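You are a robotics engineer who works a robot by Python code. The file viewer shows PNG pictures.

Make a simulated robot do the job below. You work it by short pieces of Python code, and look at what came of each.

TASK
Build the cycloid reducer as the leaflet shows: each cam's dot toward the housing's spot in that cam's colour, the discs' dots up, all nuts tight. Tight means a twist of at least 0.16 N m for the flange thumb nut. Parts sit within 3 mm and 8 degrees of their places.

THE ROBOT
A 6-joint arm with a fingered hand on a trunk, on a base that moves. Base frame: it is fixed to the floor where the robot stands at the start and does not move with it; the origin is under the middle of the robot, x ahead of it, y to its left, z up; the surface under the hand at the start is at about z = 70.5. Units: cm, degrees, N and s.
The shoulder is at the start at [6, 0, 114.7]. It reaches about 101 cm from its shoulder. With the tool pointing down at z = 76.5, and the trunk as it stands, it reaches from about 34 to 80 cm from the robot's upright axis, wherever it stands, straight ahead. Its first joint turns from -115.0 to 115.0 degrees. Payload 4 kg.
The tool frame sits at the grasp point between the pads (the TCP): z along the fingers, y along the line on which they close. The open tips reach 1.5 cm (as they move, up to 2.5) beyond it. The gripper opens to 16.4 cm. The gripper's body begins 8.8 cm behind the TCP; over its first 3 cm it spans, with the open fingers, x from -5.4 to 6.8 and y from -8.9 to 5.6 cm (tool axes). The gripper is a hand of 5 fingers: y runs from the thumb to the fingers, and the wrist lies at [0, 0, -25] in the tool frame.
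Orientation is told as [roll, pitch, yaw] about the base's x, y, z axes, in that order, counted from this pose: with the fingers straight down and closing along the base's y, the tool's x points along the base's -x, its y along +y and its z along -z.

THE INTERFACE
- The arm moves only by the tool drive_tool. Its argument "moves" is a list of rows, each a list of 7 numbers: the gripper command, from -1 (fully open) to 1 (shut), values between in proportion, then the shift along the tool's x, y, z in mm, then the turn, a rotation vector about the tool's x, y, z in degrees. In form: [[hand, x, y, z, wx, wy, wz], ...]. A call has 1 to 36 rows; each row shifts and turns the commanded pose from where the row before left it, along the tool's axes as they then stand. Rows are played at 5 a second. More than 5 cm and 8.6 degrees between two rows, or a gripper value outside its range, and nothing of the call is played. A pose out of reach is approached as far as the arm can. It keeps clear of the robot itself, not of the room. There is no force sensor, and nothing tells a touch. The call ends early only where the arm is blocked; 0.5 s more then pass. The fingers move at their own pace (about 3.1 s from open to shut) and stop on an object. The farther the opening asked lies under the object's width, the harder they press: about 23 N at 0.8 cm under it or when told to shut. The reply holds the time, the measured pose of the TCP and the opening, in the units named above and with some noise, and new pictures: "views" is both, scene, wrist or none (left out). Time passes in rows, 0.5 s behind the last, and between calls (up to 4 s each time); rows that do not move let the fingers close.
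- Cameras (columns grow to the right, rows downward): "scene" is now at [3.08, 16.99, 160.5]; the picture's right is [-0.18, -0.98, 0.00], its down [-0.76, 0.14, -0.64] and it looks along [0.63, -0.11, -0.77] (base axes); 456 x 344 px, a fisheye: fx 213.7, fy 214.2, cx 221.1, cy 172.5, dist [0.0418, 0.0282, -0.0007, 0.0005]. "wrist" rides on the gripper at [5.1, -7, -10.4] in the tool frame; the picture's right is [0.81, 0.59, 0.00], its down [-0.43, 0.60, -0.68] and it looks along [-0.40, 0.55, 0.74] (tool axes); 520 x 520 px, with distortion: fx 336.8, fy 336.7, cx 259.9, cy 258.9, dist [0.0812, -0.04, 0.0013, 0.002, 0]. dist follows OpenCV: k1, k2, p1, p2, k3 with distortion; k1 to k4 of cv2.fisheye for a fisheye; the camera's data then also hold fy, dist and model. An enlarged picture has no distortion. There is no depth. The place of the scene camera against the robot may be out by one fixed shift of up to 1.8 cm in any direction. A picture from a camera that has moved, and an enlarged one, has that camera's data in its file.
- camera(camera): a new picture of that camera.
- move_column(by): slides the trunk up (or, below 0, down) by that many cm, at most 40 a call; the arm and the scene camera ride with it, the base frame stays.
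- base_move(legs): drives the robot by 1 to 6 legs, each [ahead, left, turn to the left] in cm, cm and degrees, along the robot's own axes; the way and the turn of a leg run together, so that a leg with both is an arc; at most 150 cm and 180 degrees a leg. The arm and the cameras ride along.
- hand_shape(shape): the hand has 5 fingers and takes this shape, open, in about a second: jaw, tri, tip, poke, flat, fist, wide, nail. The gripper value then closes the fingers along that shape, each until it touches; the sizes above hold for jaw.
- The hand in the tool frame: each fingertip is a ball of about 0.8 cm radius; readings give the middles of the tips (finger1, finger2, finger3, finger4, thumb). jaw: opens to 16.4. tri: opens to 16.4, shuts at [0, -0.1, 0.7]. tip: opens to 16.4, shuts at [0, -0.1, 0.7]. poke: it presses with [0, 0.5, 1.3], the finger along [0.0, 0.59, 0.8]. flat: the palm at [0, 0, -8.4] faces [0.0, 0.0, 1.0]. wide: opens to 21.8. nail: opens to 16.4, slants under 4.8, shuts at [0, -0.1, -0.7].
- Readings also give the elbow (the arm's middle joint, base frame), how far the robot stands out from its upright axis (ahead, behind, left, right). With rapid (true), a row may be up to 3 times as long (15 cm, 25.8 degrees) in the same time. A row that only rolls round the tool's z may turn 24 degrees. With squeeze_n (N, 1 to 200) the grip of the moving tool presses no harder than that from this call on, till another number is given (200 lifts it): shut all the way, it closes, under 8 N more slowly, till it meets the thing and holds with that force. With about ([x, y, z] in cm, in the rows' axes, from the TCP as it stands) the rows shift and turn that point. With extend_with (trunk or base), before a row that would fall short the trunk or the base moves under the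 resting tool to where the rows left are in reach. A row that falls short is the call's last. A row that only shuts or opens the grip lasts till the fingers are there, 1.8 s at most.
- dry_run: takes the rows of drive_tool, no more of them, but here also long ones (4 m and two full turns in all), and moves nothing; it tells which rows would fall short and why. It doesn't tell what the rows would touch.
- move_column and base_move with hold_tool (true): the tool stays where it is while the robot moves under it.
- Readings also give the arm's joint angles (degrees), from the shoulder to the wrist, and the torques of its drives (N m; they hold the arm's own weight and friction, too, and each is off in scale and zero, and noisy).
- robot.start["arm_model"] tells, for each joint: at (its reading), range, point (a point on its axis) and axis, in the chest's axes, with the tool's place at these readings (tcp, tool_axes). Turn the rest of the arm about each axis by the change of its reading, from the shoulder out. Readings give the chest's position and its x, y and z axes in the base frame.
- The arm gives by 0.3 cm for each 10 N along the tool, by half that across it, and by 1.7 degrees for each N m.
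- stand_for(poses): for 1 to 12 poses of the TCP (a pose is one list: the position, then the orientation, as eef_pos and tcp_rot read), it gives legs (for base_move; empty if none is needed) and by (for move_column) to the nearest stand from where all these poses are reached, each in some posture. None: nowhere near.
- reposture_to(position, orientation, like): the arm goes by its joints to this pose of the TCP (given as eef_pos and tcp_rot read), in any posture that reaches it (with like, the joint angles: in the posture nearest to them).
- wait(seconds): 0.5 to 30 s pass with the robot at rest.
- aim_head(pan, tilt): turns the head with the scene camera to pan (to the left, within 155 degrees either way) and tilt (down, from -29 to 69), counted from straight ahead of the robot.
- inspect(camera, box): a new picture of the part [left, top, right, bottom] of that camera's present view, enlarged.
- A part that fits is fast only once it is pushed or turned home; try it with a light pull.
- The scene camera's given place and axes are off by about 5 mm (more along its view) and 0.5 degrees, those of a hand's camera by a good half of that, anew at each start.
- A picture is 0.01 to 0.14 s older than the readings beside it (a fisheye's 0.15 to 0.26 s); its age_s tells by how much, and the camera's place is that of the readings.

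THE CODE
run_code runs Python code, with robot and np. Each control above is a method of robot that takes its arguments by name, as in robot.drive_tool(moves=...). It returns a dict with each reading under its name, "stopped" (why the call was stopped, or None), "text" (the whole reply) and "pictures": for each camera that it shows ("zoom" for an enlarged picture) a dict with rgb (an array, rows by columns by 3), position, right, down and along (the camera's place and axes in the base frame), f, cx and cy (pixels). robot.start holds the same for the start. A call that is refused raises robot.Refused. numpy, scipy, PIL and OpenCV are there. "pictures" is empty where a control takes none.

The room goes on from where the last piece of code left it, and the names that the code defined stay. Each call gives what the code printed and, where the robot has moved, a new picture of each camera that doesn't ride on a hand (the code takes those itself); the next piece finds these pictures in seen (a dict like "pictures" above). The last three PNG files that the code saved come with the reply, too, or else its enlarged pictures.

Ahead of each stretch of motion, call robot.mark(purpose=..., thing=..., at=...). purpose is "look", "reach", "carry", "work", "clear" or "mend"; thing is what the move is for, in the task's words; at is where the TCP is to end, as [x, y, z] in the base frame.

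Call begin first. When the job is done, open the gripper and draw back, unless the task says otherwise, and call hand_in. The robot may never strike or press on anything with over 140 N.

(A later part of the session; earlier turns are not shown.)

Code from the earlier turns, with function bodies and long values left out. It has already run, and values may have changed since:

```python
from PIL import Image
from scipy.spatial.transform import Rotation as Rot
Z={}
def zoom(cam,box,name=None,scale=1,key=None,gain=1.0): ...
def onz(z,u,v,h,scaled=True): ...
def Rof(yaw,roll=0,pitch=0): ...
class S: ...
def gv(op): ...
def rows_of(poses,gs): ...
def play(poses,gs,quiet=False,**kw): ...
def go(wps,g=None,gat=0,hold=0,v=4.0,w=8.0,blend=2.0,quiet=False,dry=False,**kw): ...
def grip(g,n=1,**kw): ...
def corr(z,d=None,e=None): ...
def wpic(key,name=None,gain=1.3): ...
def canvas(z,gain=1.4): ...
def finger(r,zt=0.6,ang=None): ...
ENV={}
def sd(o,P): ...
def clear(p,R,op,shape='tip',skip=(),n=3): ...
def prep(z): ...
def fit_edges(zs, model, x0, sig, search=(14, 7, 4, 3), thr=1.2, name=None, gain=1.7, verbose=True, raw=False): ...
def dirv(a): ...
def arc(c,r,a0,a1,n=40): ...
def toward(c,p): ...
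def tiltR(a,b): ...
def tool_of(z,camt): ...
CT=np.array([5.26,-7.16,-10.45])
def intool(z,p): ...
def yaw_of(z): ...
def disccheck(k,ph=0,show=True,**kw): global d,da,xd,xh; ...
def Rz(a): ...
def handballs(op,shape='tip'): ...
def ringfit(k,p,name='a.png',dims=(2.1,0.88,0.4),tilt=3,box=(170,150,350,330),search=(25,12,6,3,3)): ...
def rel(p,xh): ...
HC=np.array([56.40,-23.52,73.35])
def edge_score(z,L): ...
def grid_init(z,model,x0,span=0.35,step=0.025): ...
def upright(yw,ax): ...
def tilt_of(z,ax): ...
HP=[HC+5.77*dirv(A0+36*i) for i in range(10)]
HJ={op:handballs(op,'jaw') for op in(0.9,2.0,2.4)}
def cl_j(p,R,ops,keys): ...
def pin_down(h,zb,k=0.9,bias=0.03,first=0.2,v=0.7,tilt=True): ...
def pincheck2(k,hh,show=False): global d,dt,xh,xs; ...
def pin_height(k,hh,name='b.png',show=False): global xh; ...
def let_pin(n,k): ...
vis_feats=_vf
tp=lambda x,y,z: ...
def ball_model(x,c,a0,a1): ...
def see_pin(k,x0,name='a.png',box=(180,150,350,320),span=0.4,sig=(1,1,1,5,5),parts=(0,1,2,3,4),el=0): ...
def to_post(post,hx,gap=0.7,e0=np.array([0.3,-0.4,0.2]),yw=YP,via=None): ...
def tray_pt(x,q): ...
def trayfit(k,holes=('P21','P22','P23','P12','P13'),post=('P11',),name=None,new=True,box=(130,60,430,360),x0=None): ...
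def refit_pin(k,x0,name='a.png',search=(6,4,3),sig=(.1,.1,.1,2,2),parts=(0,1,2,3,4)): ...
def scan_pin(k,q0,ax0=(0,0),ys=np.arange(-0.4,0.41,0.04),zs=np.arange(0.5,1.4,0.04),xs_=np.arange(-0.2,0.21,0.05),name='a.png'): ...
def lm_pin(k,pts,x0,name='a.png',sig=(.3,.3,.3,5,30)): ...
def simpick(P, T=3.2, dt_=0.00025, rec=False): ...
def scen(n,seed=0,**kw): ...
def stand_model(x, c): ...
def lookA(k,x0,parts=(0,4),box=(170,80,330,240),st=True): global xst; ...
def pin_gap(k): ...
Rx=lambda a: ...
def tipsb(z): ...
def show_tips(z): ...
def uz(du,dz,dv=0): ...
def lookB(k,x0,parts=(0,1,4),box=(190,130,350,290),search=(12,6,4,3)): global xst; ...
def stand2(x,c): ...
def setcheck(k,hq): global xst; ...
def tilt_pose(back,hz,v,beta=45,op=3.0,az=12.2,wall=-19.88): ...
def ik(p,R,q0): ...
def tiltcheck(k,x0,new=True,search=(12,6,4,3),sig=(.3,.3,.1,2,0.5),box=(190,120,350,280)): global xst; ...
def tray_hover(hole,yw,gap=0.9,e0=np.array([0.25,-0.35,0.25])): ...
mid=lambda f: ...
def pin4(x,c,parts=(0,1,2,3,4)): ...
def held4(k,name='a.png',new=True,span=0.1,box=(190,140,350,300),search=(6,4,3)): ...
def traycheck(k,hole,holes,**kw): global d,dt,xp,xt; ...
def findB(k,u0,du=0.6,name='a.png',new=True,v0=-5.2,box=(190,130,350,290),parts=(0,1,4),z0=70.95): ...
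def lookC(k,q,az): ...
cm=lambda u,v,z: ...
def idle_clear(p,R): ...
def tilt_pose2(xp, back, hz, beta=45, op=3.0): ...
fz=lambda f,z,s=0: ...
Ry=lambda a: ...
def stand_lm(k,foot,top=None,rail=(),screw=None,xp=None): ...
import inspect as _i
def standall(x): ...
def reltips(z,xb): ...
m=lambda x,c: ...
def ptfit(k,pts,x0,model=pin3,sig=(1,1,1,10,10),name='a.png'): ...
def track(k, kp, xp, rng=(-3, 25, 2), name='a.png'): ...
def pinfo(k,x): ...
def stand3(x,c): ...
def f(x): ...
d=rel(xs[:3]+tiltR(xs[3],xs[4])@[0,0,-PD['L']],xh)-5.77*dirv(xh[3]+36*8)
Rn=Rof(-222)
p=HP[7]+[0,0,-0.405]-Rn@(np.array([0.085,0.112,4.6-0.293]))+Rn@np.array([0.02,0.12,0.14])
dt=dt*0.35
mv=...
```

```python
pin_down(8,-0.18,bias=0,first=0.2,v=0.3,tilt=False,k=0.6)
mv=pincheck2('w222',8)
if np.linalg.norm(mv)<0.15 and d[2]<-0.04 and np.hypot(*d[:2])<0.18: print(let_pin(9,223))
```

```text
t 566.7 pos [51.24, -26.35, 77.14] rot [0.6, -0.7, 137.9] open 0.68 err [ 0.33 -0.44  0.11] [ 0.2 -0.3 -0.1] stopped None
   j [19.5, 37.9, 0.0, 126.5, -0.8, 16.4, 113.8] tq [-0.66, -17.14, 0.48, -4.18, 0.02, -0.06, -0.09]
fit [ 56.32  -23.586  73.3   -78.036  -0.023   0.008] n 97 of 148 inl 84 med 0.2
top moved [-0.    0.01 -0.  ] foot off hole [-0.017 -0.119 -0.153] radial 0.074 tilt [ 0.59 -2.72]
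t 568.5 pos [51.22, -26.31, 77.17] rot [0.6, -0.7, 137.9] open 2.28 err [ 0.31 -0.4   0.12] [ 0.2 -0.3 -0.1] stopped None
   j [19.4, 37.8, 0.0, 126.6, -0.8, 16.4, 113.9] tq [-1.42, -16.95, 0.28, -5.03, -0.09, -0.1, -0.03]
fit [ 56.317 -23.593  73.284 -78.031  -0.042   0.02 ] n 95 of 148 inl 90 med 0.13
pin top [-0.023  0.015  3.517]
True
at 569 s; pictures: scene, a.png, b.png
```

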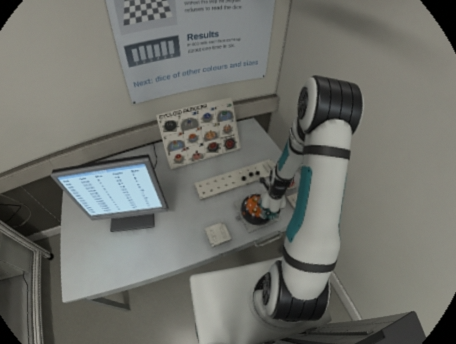

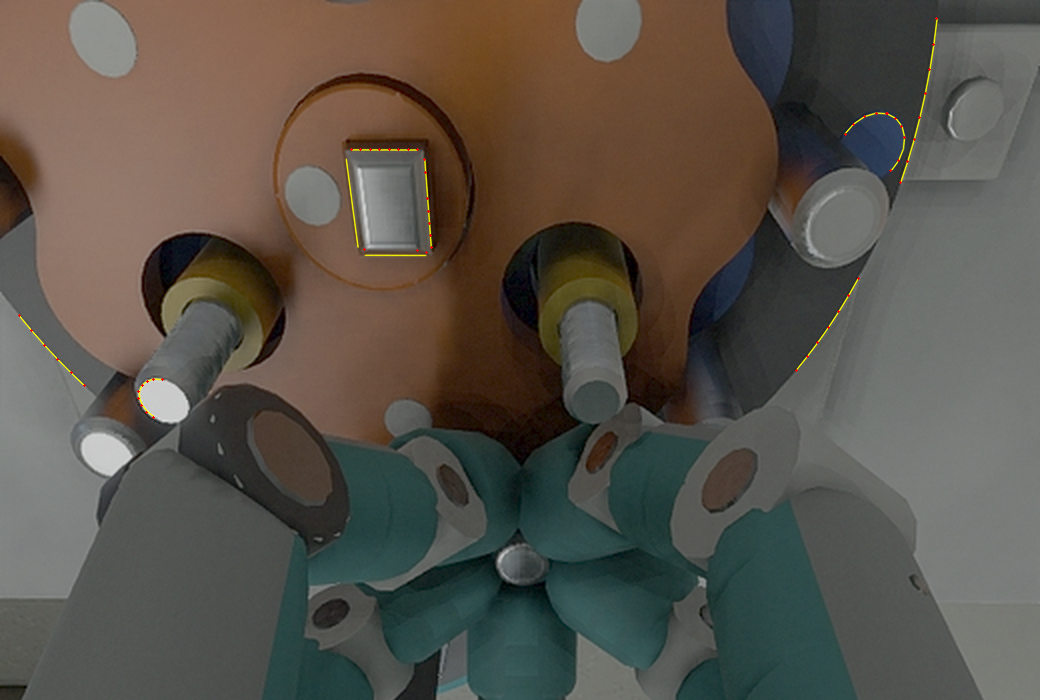

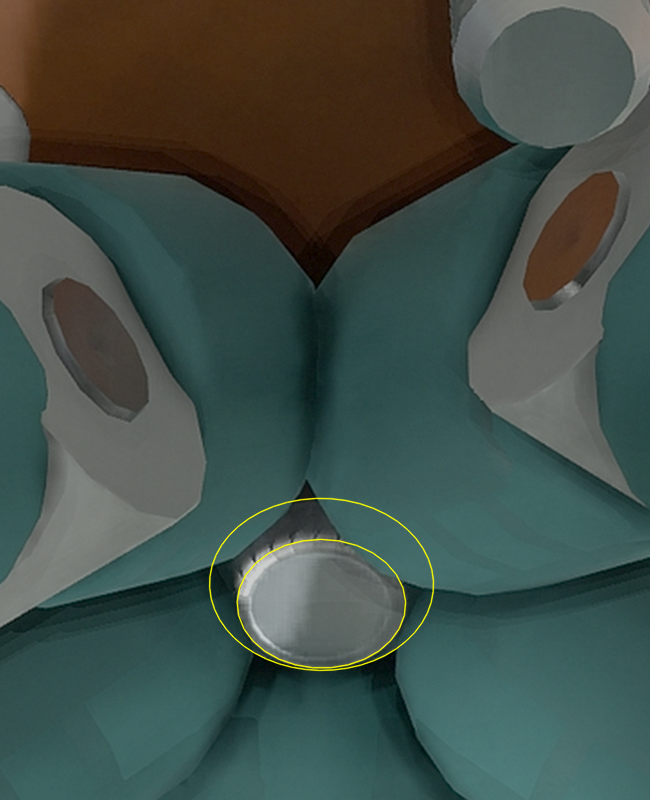

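```python
print(S.last['fingertips'],S.last['text'])
```

```text
[[1.24, -0.45, 0.36], [0.85, 1.05, 0.33], [-0.85, 1.14, 0.32], [-1.19, -0.43, 0.43], [0.02, -1.52, 0.41]] time: 568.5
eef_pos: [51.22, -26.31, 77.17]
tcp_rot: [0.6, -0.7, 137.9]
opening: 2.28
shape: jaw
fingertips: [[1.24, -0.45, 0.36], [0.85, 1.05, 0.33], [-0.85, 1.14, 0.32], [-1.19, -0.43, 0.43], [0.02, -1.52, 0.41]]
joint angles: [19.4, 37.8, 0.0, 126.6, -0.8, 16.4, 113.9]
joint torques: [-1.42, -16.95, 0.28, -5.03, -0.09, -0.1, -0.03]
elbow: [37.69, -21.9, 140.04]
joints allow a turn about the tool's z of: [60.0, -290.0]
trunk travel left (down, up): [-67.4, 31.6]
robot x, y, heading: [8.44, -13.54, 0.2]
stands out: [54.6, 34.8, 31.5, 31.5]
chest position: [8.43, -13.62, 114.6]
chest axes: [[1.0, 0.0089, -0.0013], [-0.0089, 1.0, -0.0003], [0.0013, 0.0003, 1.0]]
head pan, tilt: [-10.1, 50.3]
at 569 s; pictures: none, as the robot has not moved
```

```python
P0_=S.p.copy()
r=play([(P0_,S.R.copy()),(P0_+[0,0,0.1],S.R.copy()),(P0_+[0,0,0.35],S.R.copy()),(P0_+[0,0,0.7],S.R.copy())],[gv(3.0)]*4);print(r['fingertips'])
pin_height('w224',8,show=True)
```

```text
t 570.6 pos [51.26, -26.3, 77.87] rot [0.6, -0.7, 137.9] open 3.1 err [ 0.35 -0.39  0.12] [ 0.2 -0.3 -0.1] stopped None
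   j [19.4, 36.6, 0.0, 126.9, -0.9, 17.3, 113.9] tq [-1.04, -17.01, 0.1, -5.16, 0.13, 0.09, -0.14]
[[2.1, -0.71, 0.6], [1.27, 1.91, 0.73], [-1.29, 1.8, 0.73], [-2.05, -0.69, 0.62], [-0.02, -2.34, 0.61]]
fit [ 56.277 -23.559  73.352 -78.126  -0.041   0.038] n 116 of 180 inl 103 med 0.13
pin top [-0.058 -0.015  3.35 ]
at 571 s; pictures: scene, a.png, b.png
```

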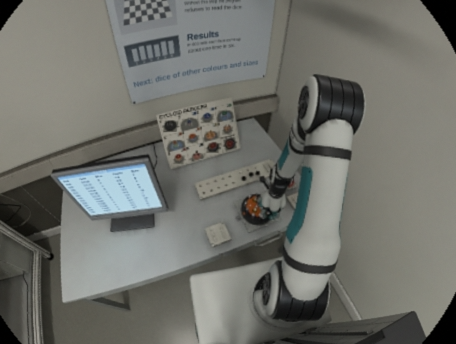

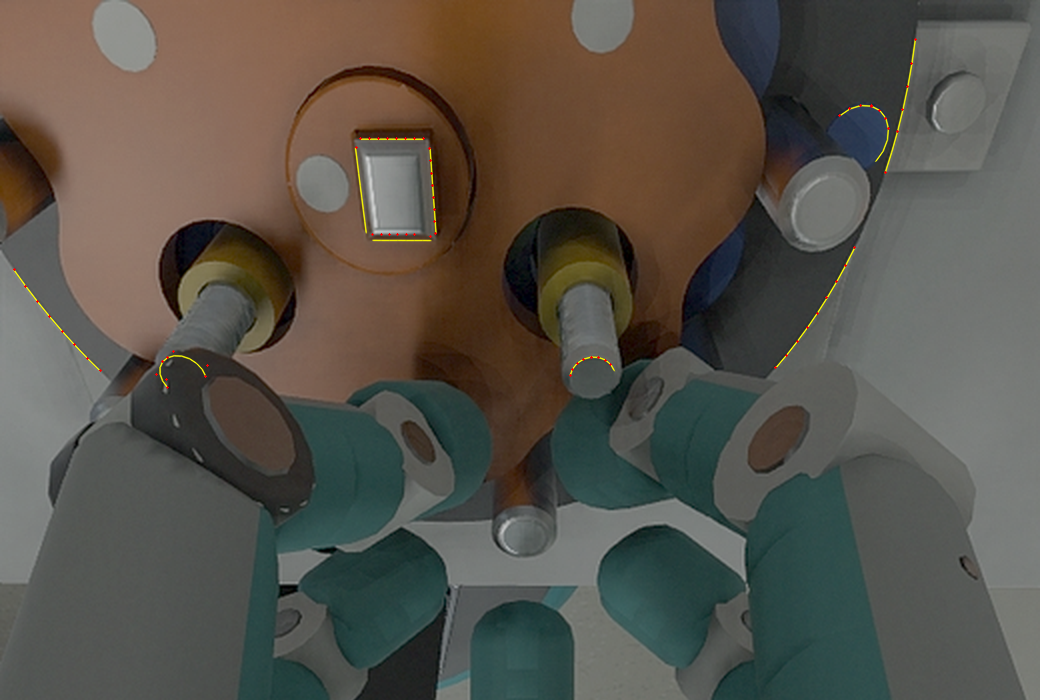

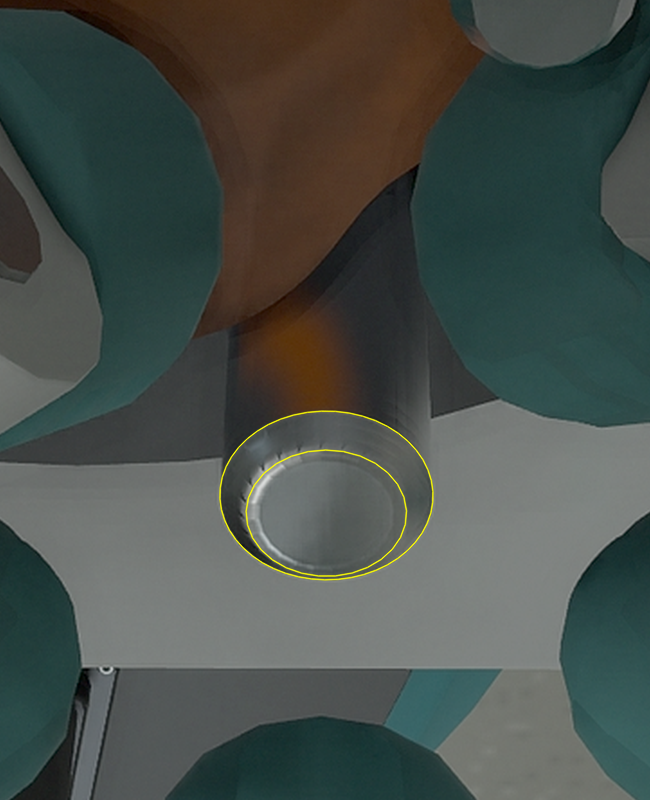

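```python
ENV['Q8']=('cyl',HP[8].copy(),0.6,76.75)
for k in ('P11','P23'):ENV.pop(k,None)
print([k for k in Z][:90])
Image.fromarray(canvas(corr(Z['w21_r']),1.3)).save('a.png')
Image.fromarray(canvas(corr(Z['w22_n']),1.8)).save('b.png')
print({k:ENV[k] for k in ('red','rstand','ostand','bstand','N0','N1','N2','tray','plate')})
```

```text
['w0_ocam', 'w0_h', 'w0_bcam', 's0_h', 's0_r', 's0_m', 'w0', 's0', 'w0_mon', 'w0_bd', 's0_bd', 'w0_shaft', 'w0_tray', 's0_tray', 'w1', 'w1_bcam', 'w1_f', 's1_f', 'w2', 's2_f', 'w2_f', 'w3', 's3_f', 'w3_c', 'w4', 'w5', 'w5_c', 'w5_h', 'w5_s', 'w6', 'w6_c', 'w7', 'w7_c', 'w8', 'w8_c', 'w8_h', 'w9_h', 'w9_c', 'w9b_h', 'w9b_c', 'w10_h', 'w10_c', 'w11_h', 'w11_c', 'w12', 'w12_c', 'w12_h', 'w13', 'w13_d', 'w14_d', 'w15_h', 'w15_d', 'w15_t', 'w16_h', 'w16_d', 'w16_t', 'w17_h', 'w17_d', 'w17_t', 'w18_h', 'w18_d', 'w18_t', 'w19_h', 'w19_d', 'w19_t', 'w20_h', 'w20_d', 'w20_t', 'w20_c', 's20', 's20_r', 's20_b', 's20f', 'w21', 's21', 's21_m', 's21_g', 'w21_r', 'w21_o', 'w22', 'w22_g', 'w22_n', 'w23', 'w24', 'w25', 'w26_h', 'w26_t', 'w26_r', 'w27_h', 'w27_t']
{'red': ('cyl', array([ 69.483, -43.018,  73.2  ]), 4.73, 73.2), 'rstand': ('box', array([ 69.483, -43.018,  73.2  ]), (4.5, 4.5), 72.0), 'ostand': ('box', array([ 56.95, -45.65]), (4.5, 4.5), 72.0), 'bstand': ('box', array([48.124, -3.136]), (4.45, 4.42), 72.0), 'N0': ('cyl', array([ 74.713, -21.323,  73.1  ]), 1.3, 73.35), 'N1': ('cyl', array([ 76.644, -25.671,  73.1  ]), 1.3, 73.35), 'N2': ('cyl', array([ 76.97 , -29.387,  73.1  ]), 1.3, 73.35), 'tray': ('box', array([ 76.366, -18.771,  75.202]), (5.2, 22.6), 72.0), 'plate': ('box', array([ 56.365, -23.4  ,  73.341]), (8.5, 8.5), 71.0)}
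at 571 s; pictures: a.png, b.png
```

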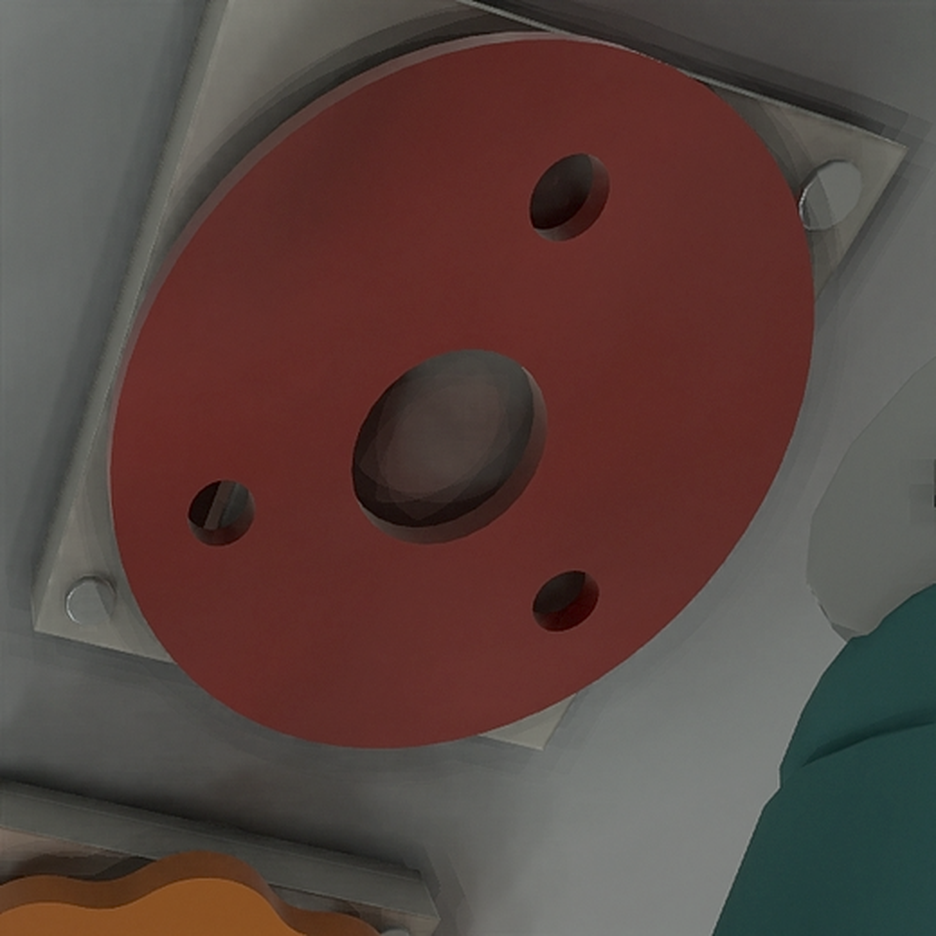

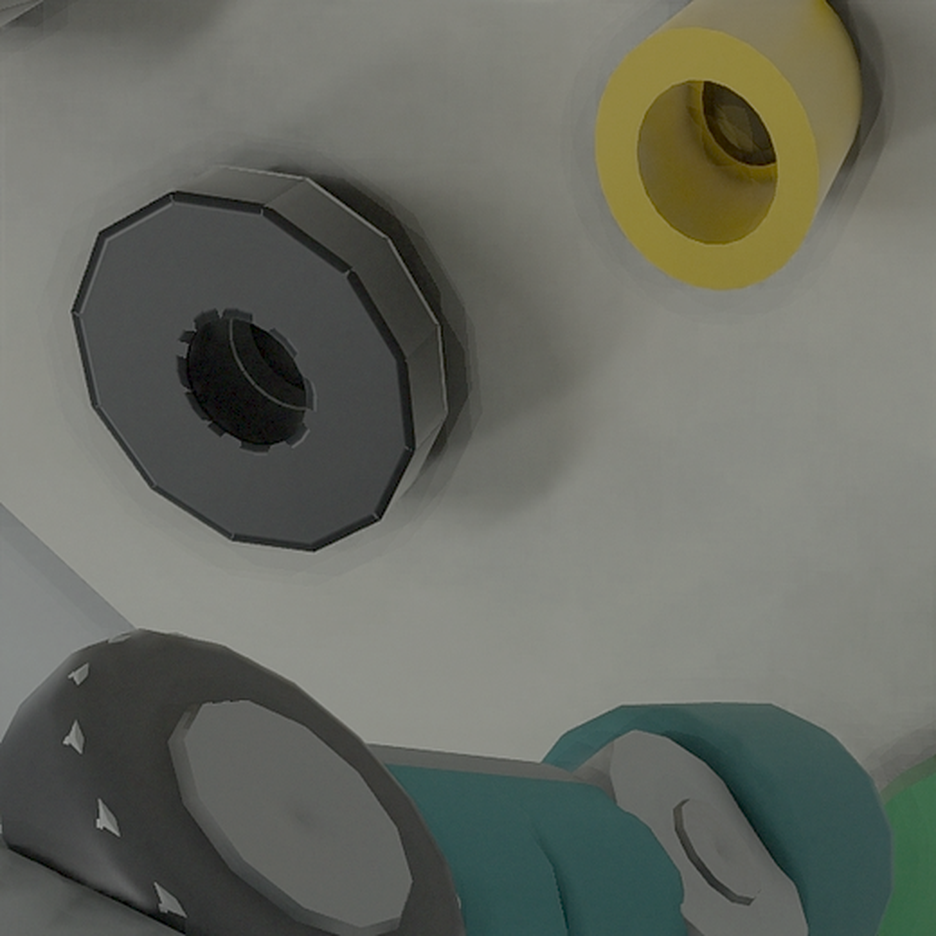

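```python
z=zoom('scene',[150,95,245,175],'a.png',1.6)
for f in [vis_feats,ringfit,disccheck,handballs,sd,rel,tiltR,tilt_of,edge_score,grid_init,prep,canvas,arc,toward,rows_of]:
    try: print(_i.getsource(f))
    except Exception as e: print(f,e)
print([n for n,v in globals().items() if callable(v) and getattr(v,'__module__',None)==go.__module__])
```

```text
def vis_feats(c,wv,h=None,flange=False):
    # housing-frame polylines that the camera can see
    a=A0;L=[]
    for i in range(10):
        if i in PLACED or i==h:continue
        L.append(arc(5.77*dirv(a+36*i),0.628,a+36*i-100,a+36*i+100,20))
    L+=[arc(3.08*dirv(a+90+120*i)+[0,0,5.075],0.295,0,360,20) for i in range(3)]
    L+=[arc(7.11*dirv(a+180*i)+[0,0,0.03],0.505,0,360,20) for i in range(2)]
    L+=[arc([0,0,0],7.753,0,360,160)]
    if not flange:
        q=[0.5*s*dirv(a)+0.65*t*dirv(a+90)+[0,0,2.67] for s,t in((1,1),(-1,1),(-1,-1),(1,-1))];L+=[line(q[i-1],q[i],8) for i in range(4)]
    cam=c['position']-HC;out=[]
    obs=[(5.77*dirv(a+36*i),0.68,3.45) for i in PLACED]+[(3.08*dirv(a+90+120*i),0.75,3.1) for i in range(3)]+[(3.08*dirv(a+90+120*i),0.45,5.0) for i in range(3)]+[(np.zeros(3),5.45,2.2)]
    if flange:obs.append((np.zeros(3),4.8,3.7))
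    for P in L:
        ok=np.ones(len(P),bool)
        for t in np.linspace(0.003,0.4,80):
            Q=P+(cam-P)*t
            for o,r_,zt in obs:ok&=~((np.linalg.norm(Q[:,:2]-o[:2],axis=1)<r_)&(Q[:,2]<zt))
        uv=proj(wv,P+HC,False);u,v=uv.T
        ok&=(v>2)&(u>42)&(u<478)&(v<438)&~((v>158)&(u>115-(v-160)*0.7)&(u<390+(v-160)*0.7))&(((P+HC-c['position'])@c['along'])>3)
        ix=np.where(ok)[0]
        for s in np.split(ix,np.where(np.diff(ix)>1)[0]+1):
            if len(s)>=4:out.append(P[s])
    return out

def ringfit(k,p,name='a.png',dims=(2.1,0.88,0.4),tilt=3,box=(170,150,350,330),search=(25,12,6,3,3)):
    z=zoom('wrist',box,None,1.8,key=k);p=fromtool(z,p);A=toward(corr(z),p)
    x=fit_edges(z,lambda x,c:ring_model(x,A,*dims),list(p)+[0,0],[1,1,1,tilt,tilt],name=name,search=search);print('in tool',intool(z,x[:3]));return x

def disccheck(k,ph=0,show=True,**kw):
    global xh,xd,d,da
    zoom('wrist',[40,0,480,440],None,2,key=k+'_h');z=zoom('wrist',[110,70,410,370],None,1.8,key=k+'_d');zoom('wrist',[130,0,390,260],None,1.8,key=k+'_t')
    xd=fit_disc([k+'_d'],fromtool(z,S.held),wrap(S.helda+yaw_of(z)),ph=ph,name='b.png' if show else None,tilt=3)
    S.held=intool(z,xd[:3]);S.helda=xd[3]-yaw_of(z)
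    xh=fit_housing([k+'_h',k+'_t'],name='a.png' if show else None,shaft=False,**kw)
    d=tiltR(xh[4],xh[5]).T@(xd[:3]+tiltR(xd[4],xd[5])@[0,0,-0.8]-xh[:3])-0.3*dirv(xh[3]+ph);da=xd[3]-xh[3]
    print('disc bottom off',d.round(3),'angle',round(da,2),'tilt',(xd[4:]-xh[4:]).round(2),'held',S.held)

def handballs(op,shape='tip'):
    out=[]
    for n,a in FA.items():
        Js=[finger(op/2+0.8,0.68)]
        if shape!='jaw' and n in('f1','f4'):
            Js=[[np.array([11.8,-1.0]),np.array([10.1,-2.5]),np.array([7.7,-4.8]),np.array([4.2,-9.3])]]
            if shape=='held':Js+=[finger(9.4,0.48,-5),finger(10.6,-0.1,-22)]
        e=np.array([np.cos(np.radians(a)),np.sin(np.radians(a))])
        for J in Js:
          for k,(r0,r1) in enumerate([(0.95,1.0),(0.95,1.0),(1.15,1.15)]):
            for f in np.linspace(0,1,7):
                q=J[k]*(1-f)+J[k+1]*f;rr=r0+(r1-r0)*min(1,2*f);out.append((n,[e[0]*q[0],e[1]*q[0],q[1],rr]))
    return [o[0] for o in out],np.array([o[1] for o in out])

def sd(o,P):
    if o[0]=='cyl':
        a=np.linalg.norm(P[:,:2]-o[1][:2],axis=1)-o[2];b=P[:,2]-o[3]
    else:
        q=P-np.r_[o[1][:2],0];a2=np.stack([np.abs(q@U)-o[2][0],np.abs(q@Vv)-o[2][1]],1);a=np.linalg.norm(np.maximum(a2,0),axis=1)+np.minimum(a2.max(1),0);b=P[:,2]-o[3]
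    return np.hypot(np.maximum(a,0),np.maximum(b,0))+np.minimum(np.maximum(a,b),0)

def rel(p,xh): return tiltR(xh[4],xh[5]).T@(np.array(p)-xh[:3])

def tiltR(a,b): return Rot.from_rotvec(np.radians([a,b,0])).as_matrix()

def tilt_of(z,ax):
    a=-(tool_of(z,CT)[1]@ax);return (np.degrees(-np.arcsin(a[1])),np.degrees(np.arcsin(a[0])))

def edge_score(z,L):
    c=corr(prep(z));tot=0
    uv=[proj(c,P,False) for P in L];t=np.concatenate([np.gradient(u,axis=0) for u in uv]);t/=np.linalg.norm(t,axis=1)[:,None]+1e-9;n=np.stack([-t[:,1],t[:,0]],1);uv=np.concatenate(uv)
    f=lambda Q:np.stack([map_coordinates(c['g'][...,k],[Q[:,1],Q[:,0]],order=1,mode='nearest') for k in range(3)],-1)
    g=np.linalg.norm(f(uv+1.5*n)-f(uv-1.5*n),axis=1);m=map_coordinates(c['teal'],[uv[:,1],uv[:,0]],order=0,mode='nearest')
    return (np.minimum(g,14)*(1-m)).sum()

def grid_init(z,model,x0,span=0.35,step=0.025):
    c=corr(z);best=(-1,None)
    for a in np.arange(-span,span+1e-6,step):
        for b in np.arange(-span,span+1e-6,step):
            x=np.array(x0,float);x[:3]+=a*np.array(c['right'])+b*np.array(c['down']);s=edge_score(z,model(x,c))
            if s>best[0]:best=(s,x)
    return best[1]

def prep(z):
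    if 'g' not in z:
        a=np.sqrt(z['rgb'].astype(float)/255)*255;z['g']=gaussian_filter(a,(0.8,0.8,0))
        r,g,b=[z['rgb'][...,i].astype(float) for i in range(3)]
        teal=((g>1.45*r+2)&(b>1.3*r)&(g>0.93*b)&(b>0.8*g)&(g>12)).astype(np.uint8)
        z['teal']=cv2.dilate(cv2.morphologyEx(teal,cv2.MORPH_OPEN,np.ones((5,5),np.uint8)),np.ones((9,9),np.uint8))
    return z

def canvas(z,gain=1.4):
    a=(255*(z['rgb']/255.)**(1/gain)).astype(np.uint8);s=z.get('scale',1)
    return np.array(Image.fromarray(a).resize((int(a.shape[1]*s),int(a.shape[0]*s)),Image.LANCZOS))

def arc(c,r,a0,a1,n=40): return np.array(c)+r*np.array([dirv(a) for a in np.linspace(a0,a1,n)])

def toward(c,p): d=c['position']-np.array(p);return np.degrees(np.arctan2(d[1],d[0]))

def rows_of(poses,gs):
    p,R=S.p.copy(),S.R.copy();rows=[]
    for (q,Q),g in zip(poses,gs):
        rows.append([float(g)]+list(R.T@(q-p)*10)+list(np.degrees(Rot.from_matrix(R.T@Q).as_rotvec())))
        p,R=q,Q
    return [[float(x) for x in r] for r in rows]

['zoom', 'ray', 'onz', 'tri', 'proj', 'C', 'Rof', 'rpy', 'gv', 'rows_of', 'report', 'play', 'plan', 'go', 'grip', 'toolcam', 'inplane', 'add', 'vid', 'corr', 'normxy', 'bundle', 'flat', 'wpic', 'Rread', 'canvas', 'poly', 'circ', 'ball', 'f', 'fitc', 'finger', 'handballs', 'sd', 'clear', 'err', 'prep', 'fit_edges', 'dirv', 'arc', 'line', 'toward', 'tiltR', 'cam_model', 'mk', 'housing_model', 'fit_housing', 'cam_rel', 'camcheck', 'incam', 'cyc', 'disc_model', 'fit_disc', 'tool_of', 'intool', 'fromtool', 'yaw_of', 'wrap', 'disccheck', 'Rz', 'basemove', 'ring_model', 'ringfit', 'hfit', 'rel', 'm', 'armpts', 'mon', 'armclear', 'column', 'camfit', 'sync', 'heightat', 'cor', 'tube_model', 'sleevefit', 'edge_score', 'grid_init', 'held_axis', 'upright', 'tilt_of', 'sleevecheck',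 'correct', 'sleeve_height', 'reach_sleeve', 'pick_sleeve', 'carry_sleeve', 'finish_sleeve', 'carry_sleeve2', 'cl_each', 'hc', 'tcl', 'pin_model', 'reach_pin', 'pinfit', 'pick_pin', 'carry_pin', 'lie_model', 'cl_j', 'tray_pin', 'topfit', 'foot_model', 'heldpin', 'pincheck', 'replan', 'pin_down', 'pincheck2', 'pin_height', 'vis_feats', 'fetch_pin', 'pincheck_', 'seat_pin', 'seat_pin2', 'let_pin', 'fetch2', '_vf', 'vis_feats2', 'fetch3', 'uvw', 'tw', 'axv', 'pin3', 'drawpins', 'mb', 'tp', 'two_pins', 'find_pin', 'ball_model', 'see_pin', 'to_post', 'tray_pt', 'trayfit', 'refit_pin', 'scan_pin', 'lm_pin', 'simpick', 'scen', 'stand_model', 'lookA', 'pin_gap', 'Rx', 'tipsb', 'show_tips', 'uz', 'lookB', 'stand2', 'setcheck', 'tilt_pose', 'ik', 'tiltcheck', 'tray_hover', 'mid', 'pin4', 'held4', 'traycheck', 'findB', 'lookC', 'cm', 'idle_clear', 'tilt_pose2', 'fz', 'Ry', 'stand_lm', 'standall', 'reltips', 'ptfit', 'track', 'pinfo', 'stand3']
at 571 s; pictures: a.png
```

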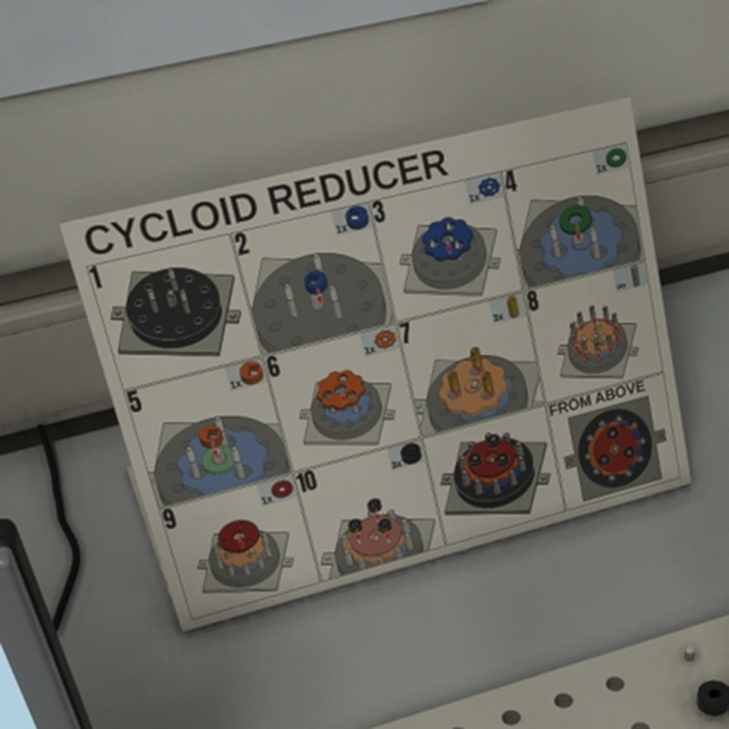

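```python
FD=dict(R=4.73,r0=1.2,rh=0.48,T=0.55)
def fl_model(x,c,parts=(0,1,2,3,4,5),D=None):
    D=D or FD;T=tiltR(x[4],x[5]);A=toward(c,x[:3])
    L=[arc([0,0,0],D['R'],0,360,120),arc([0,0,0],D['r0'],0,360,40)]+[arc(3.08*dirv(x[3]+120*i),D['rh'],0,360,24) for i in range(3)]+[arc([0,0,-D['T']],D['r0'],A+125,A+235,16)]
    return [L[i]@T.T+x[:3] for i in parts]
z=Z['w21_r']
def mfree(x,c):return fl_model(np.r_[x[:4],0,0],c,D=dict(R=x[4],r0=x[5],rh=x[6],T=x[7]))
xf=fit_edges(z,mfree,[69.48,-43.02,73.2,12,4.73,1.2,0.48,0.5],[1,1,1,5,.3,.3,.1,.3],search=(14,7,4,3),name='a.png')
c=corr(z)
for q in((90,600),(832,195)):
    p=onz(c,*q,72.15);dd=p-xf[:3];print('screw',np.hypot(*dd[:2]).round(2),np.degrees(np.arctan2(dd[1],dd[0])).round(0))
print(finger(5.4,0.68),finger(6.3,0.68))
for op in (9.2,10.2):
    print(op,clear(HC+[0,0,3.28+0.68],Rof(-222),op,'jaw',skip=(),n=4),clear([69.48,-43.02,72.9+0.68],Rof(-222),op,'jaw',skip=('red',),n=3))
```

```text
fit [ 69.427 -42.903  73.485  12.112   4.563   1.284   0.459   0.591] n 232 of 248 inl 225 med 0.09
screw 5.32 147.0
screw 5.39 -33.0
[array([5.4 , 0.68]), array([ 6.161, -1.384]), array([ 7.198, -4.57 ]), array([ 4.2, -9.3])] [array([6.3 , 0.68]), array([ 6.881, -1.442]), array([ 7.454, -4.743]), array([ 4.2, -9.3])]
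9.2 [(0.13, 'discs', 'f1'), (0.24, 'Q0', 'f2'), (0.24, 'Q1', 'f1'), (0.24, 'Q2', 'f1')] [(-0.05, 'rstand', 'f1'), (1.5, 'tray', 'th'), (2.08, 'ostand', 'f3')]
10.2 [(0.16, 'discs', 'f3'), (0.28, 'Q0', 'f2'), (0.28, 'Q1', 'f1'), (0.28, 'Q2', 'f1')] [(-0.01, 'rstand', 'f1'), (1.12, 'tray', 'th'), (1.62, 'ostand', 'f3')]
at 571 s; pictures: a.png
```

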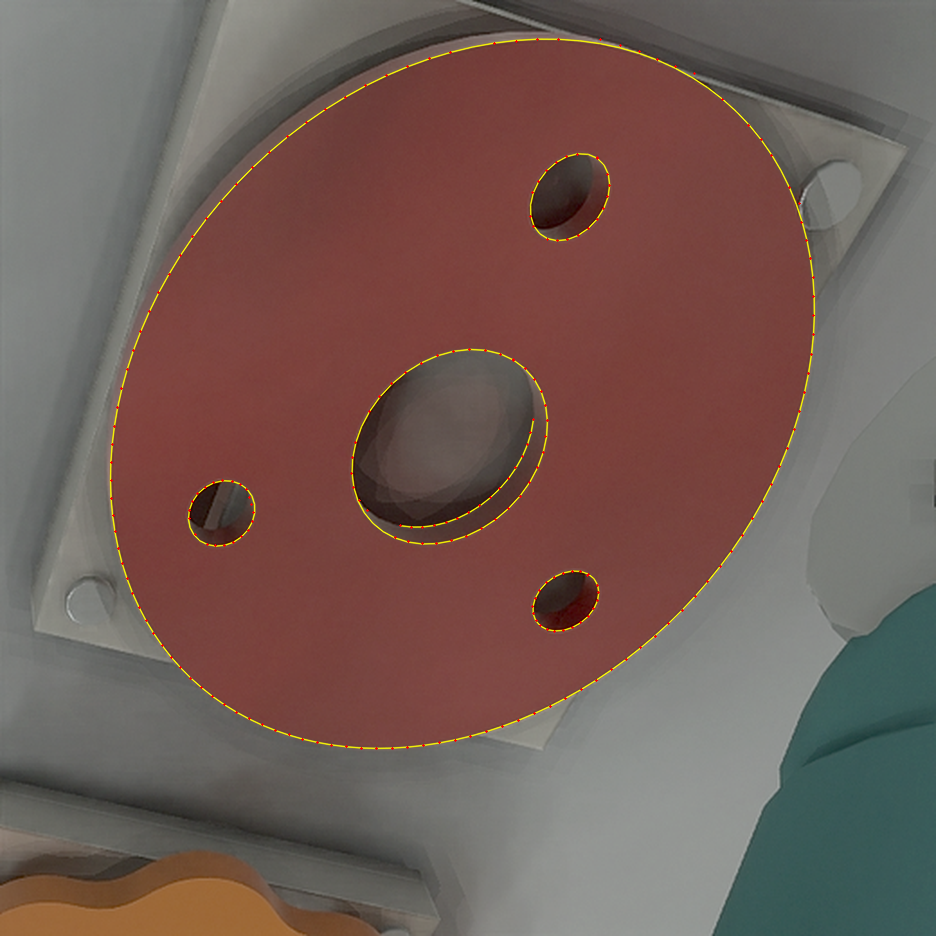

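```python
FD=dict(R=4.563,r0=1.284,rh=0.459,T=0.59)
robot.mark(purpose='reach',thing='flange',at=[69.5,-43.0,73.8])
Rn=Rof(-222);tg=np.array([69.5,-43.0,76.2])-Rn@np.array([0.03,0.12,0])-np.array([0.3,-0.35,0.2])
W=[(np.r_[S.p[:2],81.2],None,1.8),(np.r_[tg[:2],80.8],Rn,3.2),(tg,None,1.6)]
r=go(W,g=gv(10.8),gat=0.9,blend=1.2)
print(r['fingertips'])
def flfit(k,x0,name='a.png',new=True,sig=(1,1,1,5,1,1),search=(20,10,5,3,3),box=(100,30,420,350)):
    z=zoom('wrist',box,None,1.8,key=k) if new else Z[k]
    return fit_edges(z,fl_model,x0,list(sig),search=search,name=name,gain=1.4)
xf=flfit('w225',[69.5,-43,73.3,12,0,0]);print(intool(Z['w225'],xf[:3]))
```

```text
t 574.4 pos [69.79, -42.91, 76.05] rot [-0.1, -0.3, 138.2] open 10.72 err [ 0.53 -0.37  0.05] [0.3 0.2 0.2] stopped None
   j [28.5, 60.4, 0.0, 77.5, 0.3, 42.1, 103.7] tq [-1.46, -25.86, 0.31, -8.22, -0.05, -0.01, -0.05]
[[5.91, -1.86, 0.6], [3.63, 5.03, 0.6], [-3.62, 5.01, 0.73], [-5.94, -1.91, 0.58], [-0.01, -6.16, 0.63]]
fit [ 69.603 -42.385  73.359   9.696  -0.081   0.091] n 243 of 248 inl 237 med 0.08
[-0.549 -0.207  2.794]
at 574 s; pictures: scene, a.png
```

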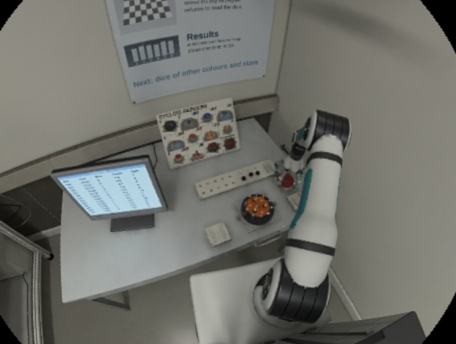

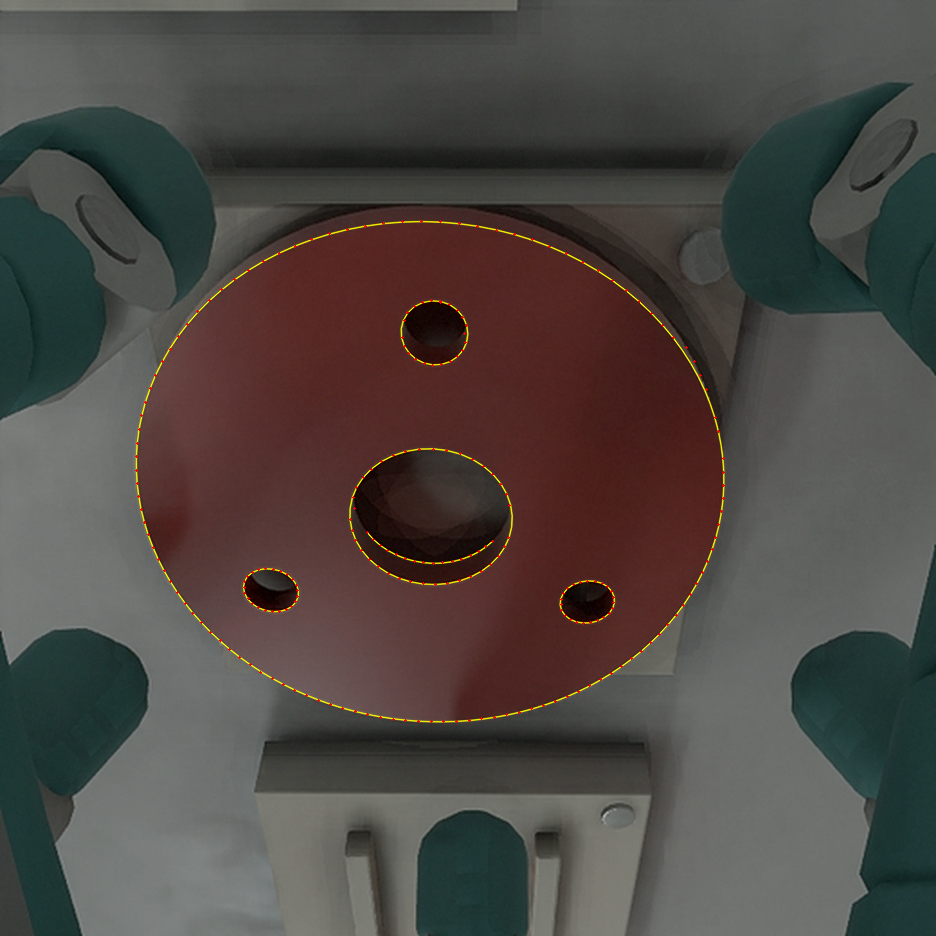

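```python
z=Z['w225'];pt,Rt=tool_of(z,CT);q=intool(z,xf[:3]);GF=np.array([0.02,0.12,0.41])
Rn=tiltR(-0.3,-0.2)@Rz(-2.4)@S.R
mv=Rt@q-Rn@GF;print(mv)
P0_=S.p.copy()
r=go([(P0_+[mv[0]*0.9,mv[1]*0.9,-0.9],Rn,0.8),(P0_+[mv[0]*0.9,mv[1]*0.9,mv[2]],None,0.6)],blend=0.3,g=gv(10.2),gat=1.0,hold=1)
xf=flfit('w226',xf);q=intool(Z['w226'],xf[:3]);print(q,r['fingertips'])
```

```text
[-0.208  0.641 -2.381]
t 575.6 pos [69.24, -42.29, 73.85] rot [-0.1, 0.3, 135.7] open 10.17 err [ 0.17 -0.33  0.23] [ 0.2 -0.1  0.1] stopped None
   j [28.1, 62.2, 0.0, 78.2, 0.0, 39.2, 106.7] tq [-0.96, -25.45, 0.25, -7.88, 0.04, -0.13, -0.12]
fit [ 69.448 -42.613  73.316   9.655   0.015   0.061] n 232 of 248 inl 228 med 0.09
[0.1   0.009 0.51 ] [[5.58, -1.85, 0.52], [3.42, 4.78, 0.65], [-3.49, 4.79, 0.73], [-5.64, -1.76, 0.59], [0.0, -5.93, 0.62]]
at 576 s; pictures: scene, a.png
```

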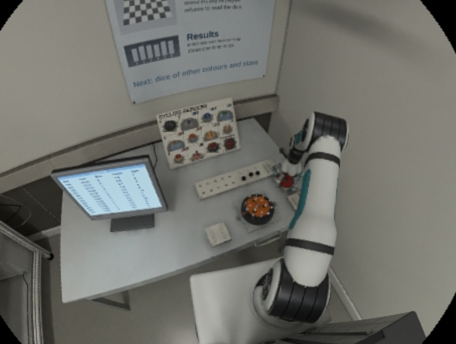

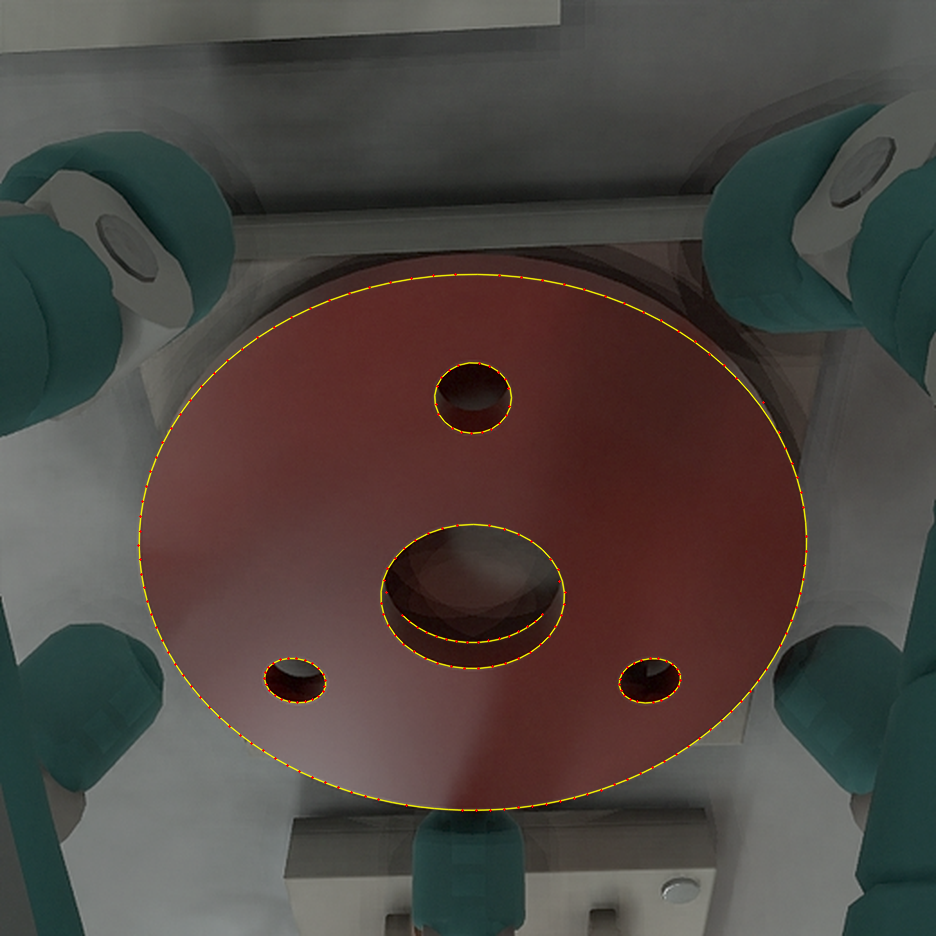

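```python
P0_=S.p.copy()
r=play([(P0_+[0,0,-0.16],S.R.copy())],[S.g],quiet=True)
r=grip(1.0,n=4,squeeze_n=16)
xf=flfit('w227',xf);q=intool(Z['w227'],xf[:3]);print(q,r['fingertips'])
```

```text
t 578.0 pos [69.43, -42.31, 73.64] rot [-0.2, 0.4, 135.7] open 8.51 err [ 0.36 -0.35  0.18] [ 0.2 -0.2  0.1] stopped None
   j [28.0, 62.5, 0.0, 78.0, 0.0, 39.0, 106.6] tq [-1.88, -24.82, 0.17, -7.04, 0.24, 0.49, -0.02]
fit [ 69.68  -42.605  73.403   9.656   0.482   0.877] n 199 of 248 inl 191 med 0.1
[0.192 0.066 0.209] [[5.0, -1.59, 0.56], [3.07, 4.03, 0.62], [-2.87, 3.94, 0.62], [-4.73, -1.64, 0.59], [0.02, -5.05, 0.62]]
at 578 s; pictures: scene, a.png
```

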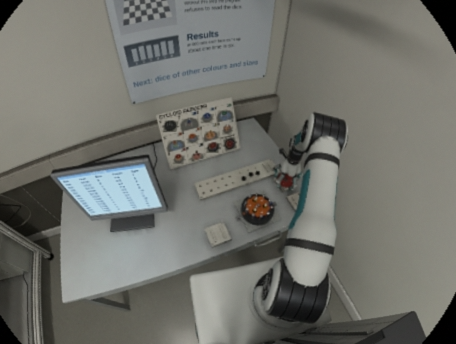

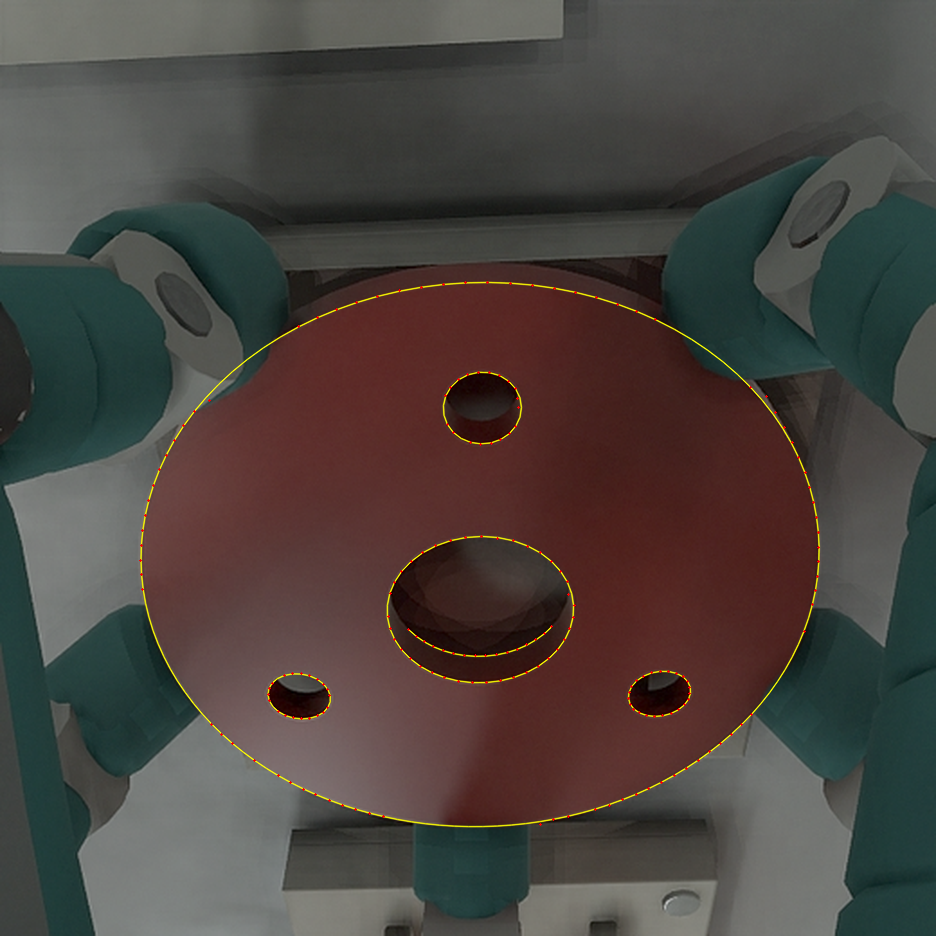

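```python
z=Z['w227'];S.held=q.copy();S.helda=xf[3]-yaw_of(z);pt,Rt=tool_of(z,CT);S.ax=-Rt.T@(tiltR(xf[4],xf[5])@[0,0,1.]);print(S.ax,S.helda)
robot.mark(purpose='carry',thing='flange',at=[56.4,-23.5,77.1])
Rn=upright(-221.95,S.ax);tg=HC+[0,0,5.08+0.65+0.59]-Rn@S.held-np.array([0.3,-0.3,0.1])
W=[(S.p+[0,0,1.2],None,0.7),(np.r_[S.p[:2]+[-0.3,0.5],79.0],None,1.6),(np.r_[S.p[:2]+[-4,6],81.2],Rn,2.2),(np.r_[tg[:2],81.0],None,2.2),(tg,None,0.8)]
r=go(W,blend=1.0)
print(r['fingertips'])
xf=flfit('w228',np.r_[HC+[0,0,6.3],12,0,0],name='b.png');print(intool(Z['w228'],xf[:3]))
wpic('w228f','a.png',1.4);
```

```text
[-0.019  0.009  1.   ] -126.02237856498941
t 581.8 pos [56.42, -23.21, 80.19] rot [-0.9, 2.0, 138.5] open 2.98 err [ 0.42 -0.17  0.41] [-0.3 -0.9  0.5] stopped None
   j [13.4, 35.2, 0.0, 122.8, -0.5, 19.8, 119.1] tq [-1.7, -13.59, 0.32, -2.95, 0.23, 0.7, 0.07]
[[0.86, -0.65, -0.19], [1.32, 0.18, -0.33], [-0.62, 1.51, 0.42], [-1.24, -0.34, 0.24], [0.0, -1.35, 0.19]]
fit [ 56.597 -23.529  79.919  14.36    0.481  -3.119] n 38 of 248 inl 20 med 0.79
[0.164 0.054 0.25 ]
at 584 s; pictures: scene, b.png, a.png
```

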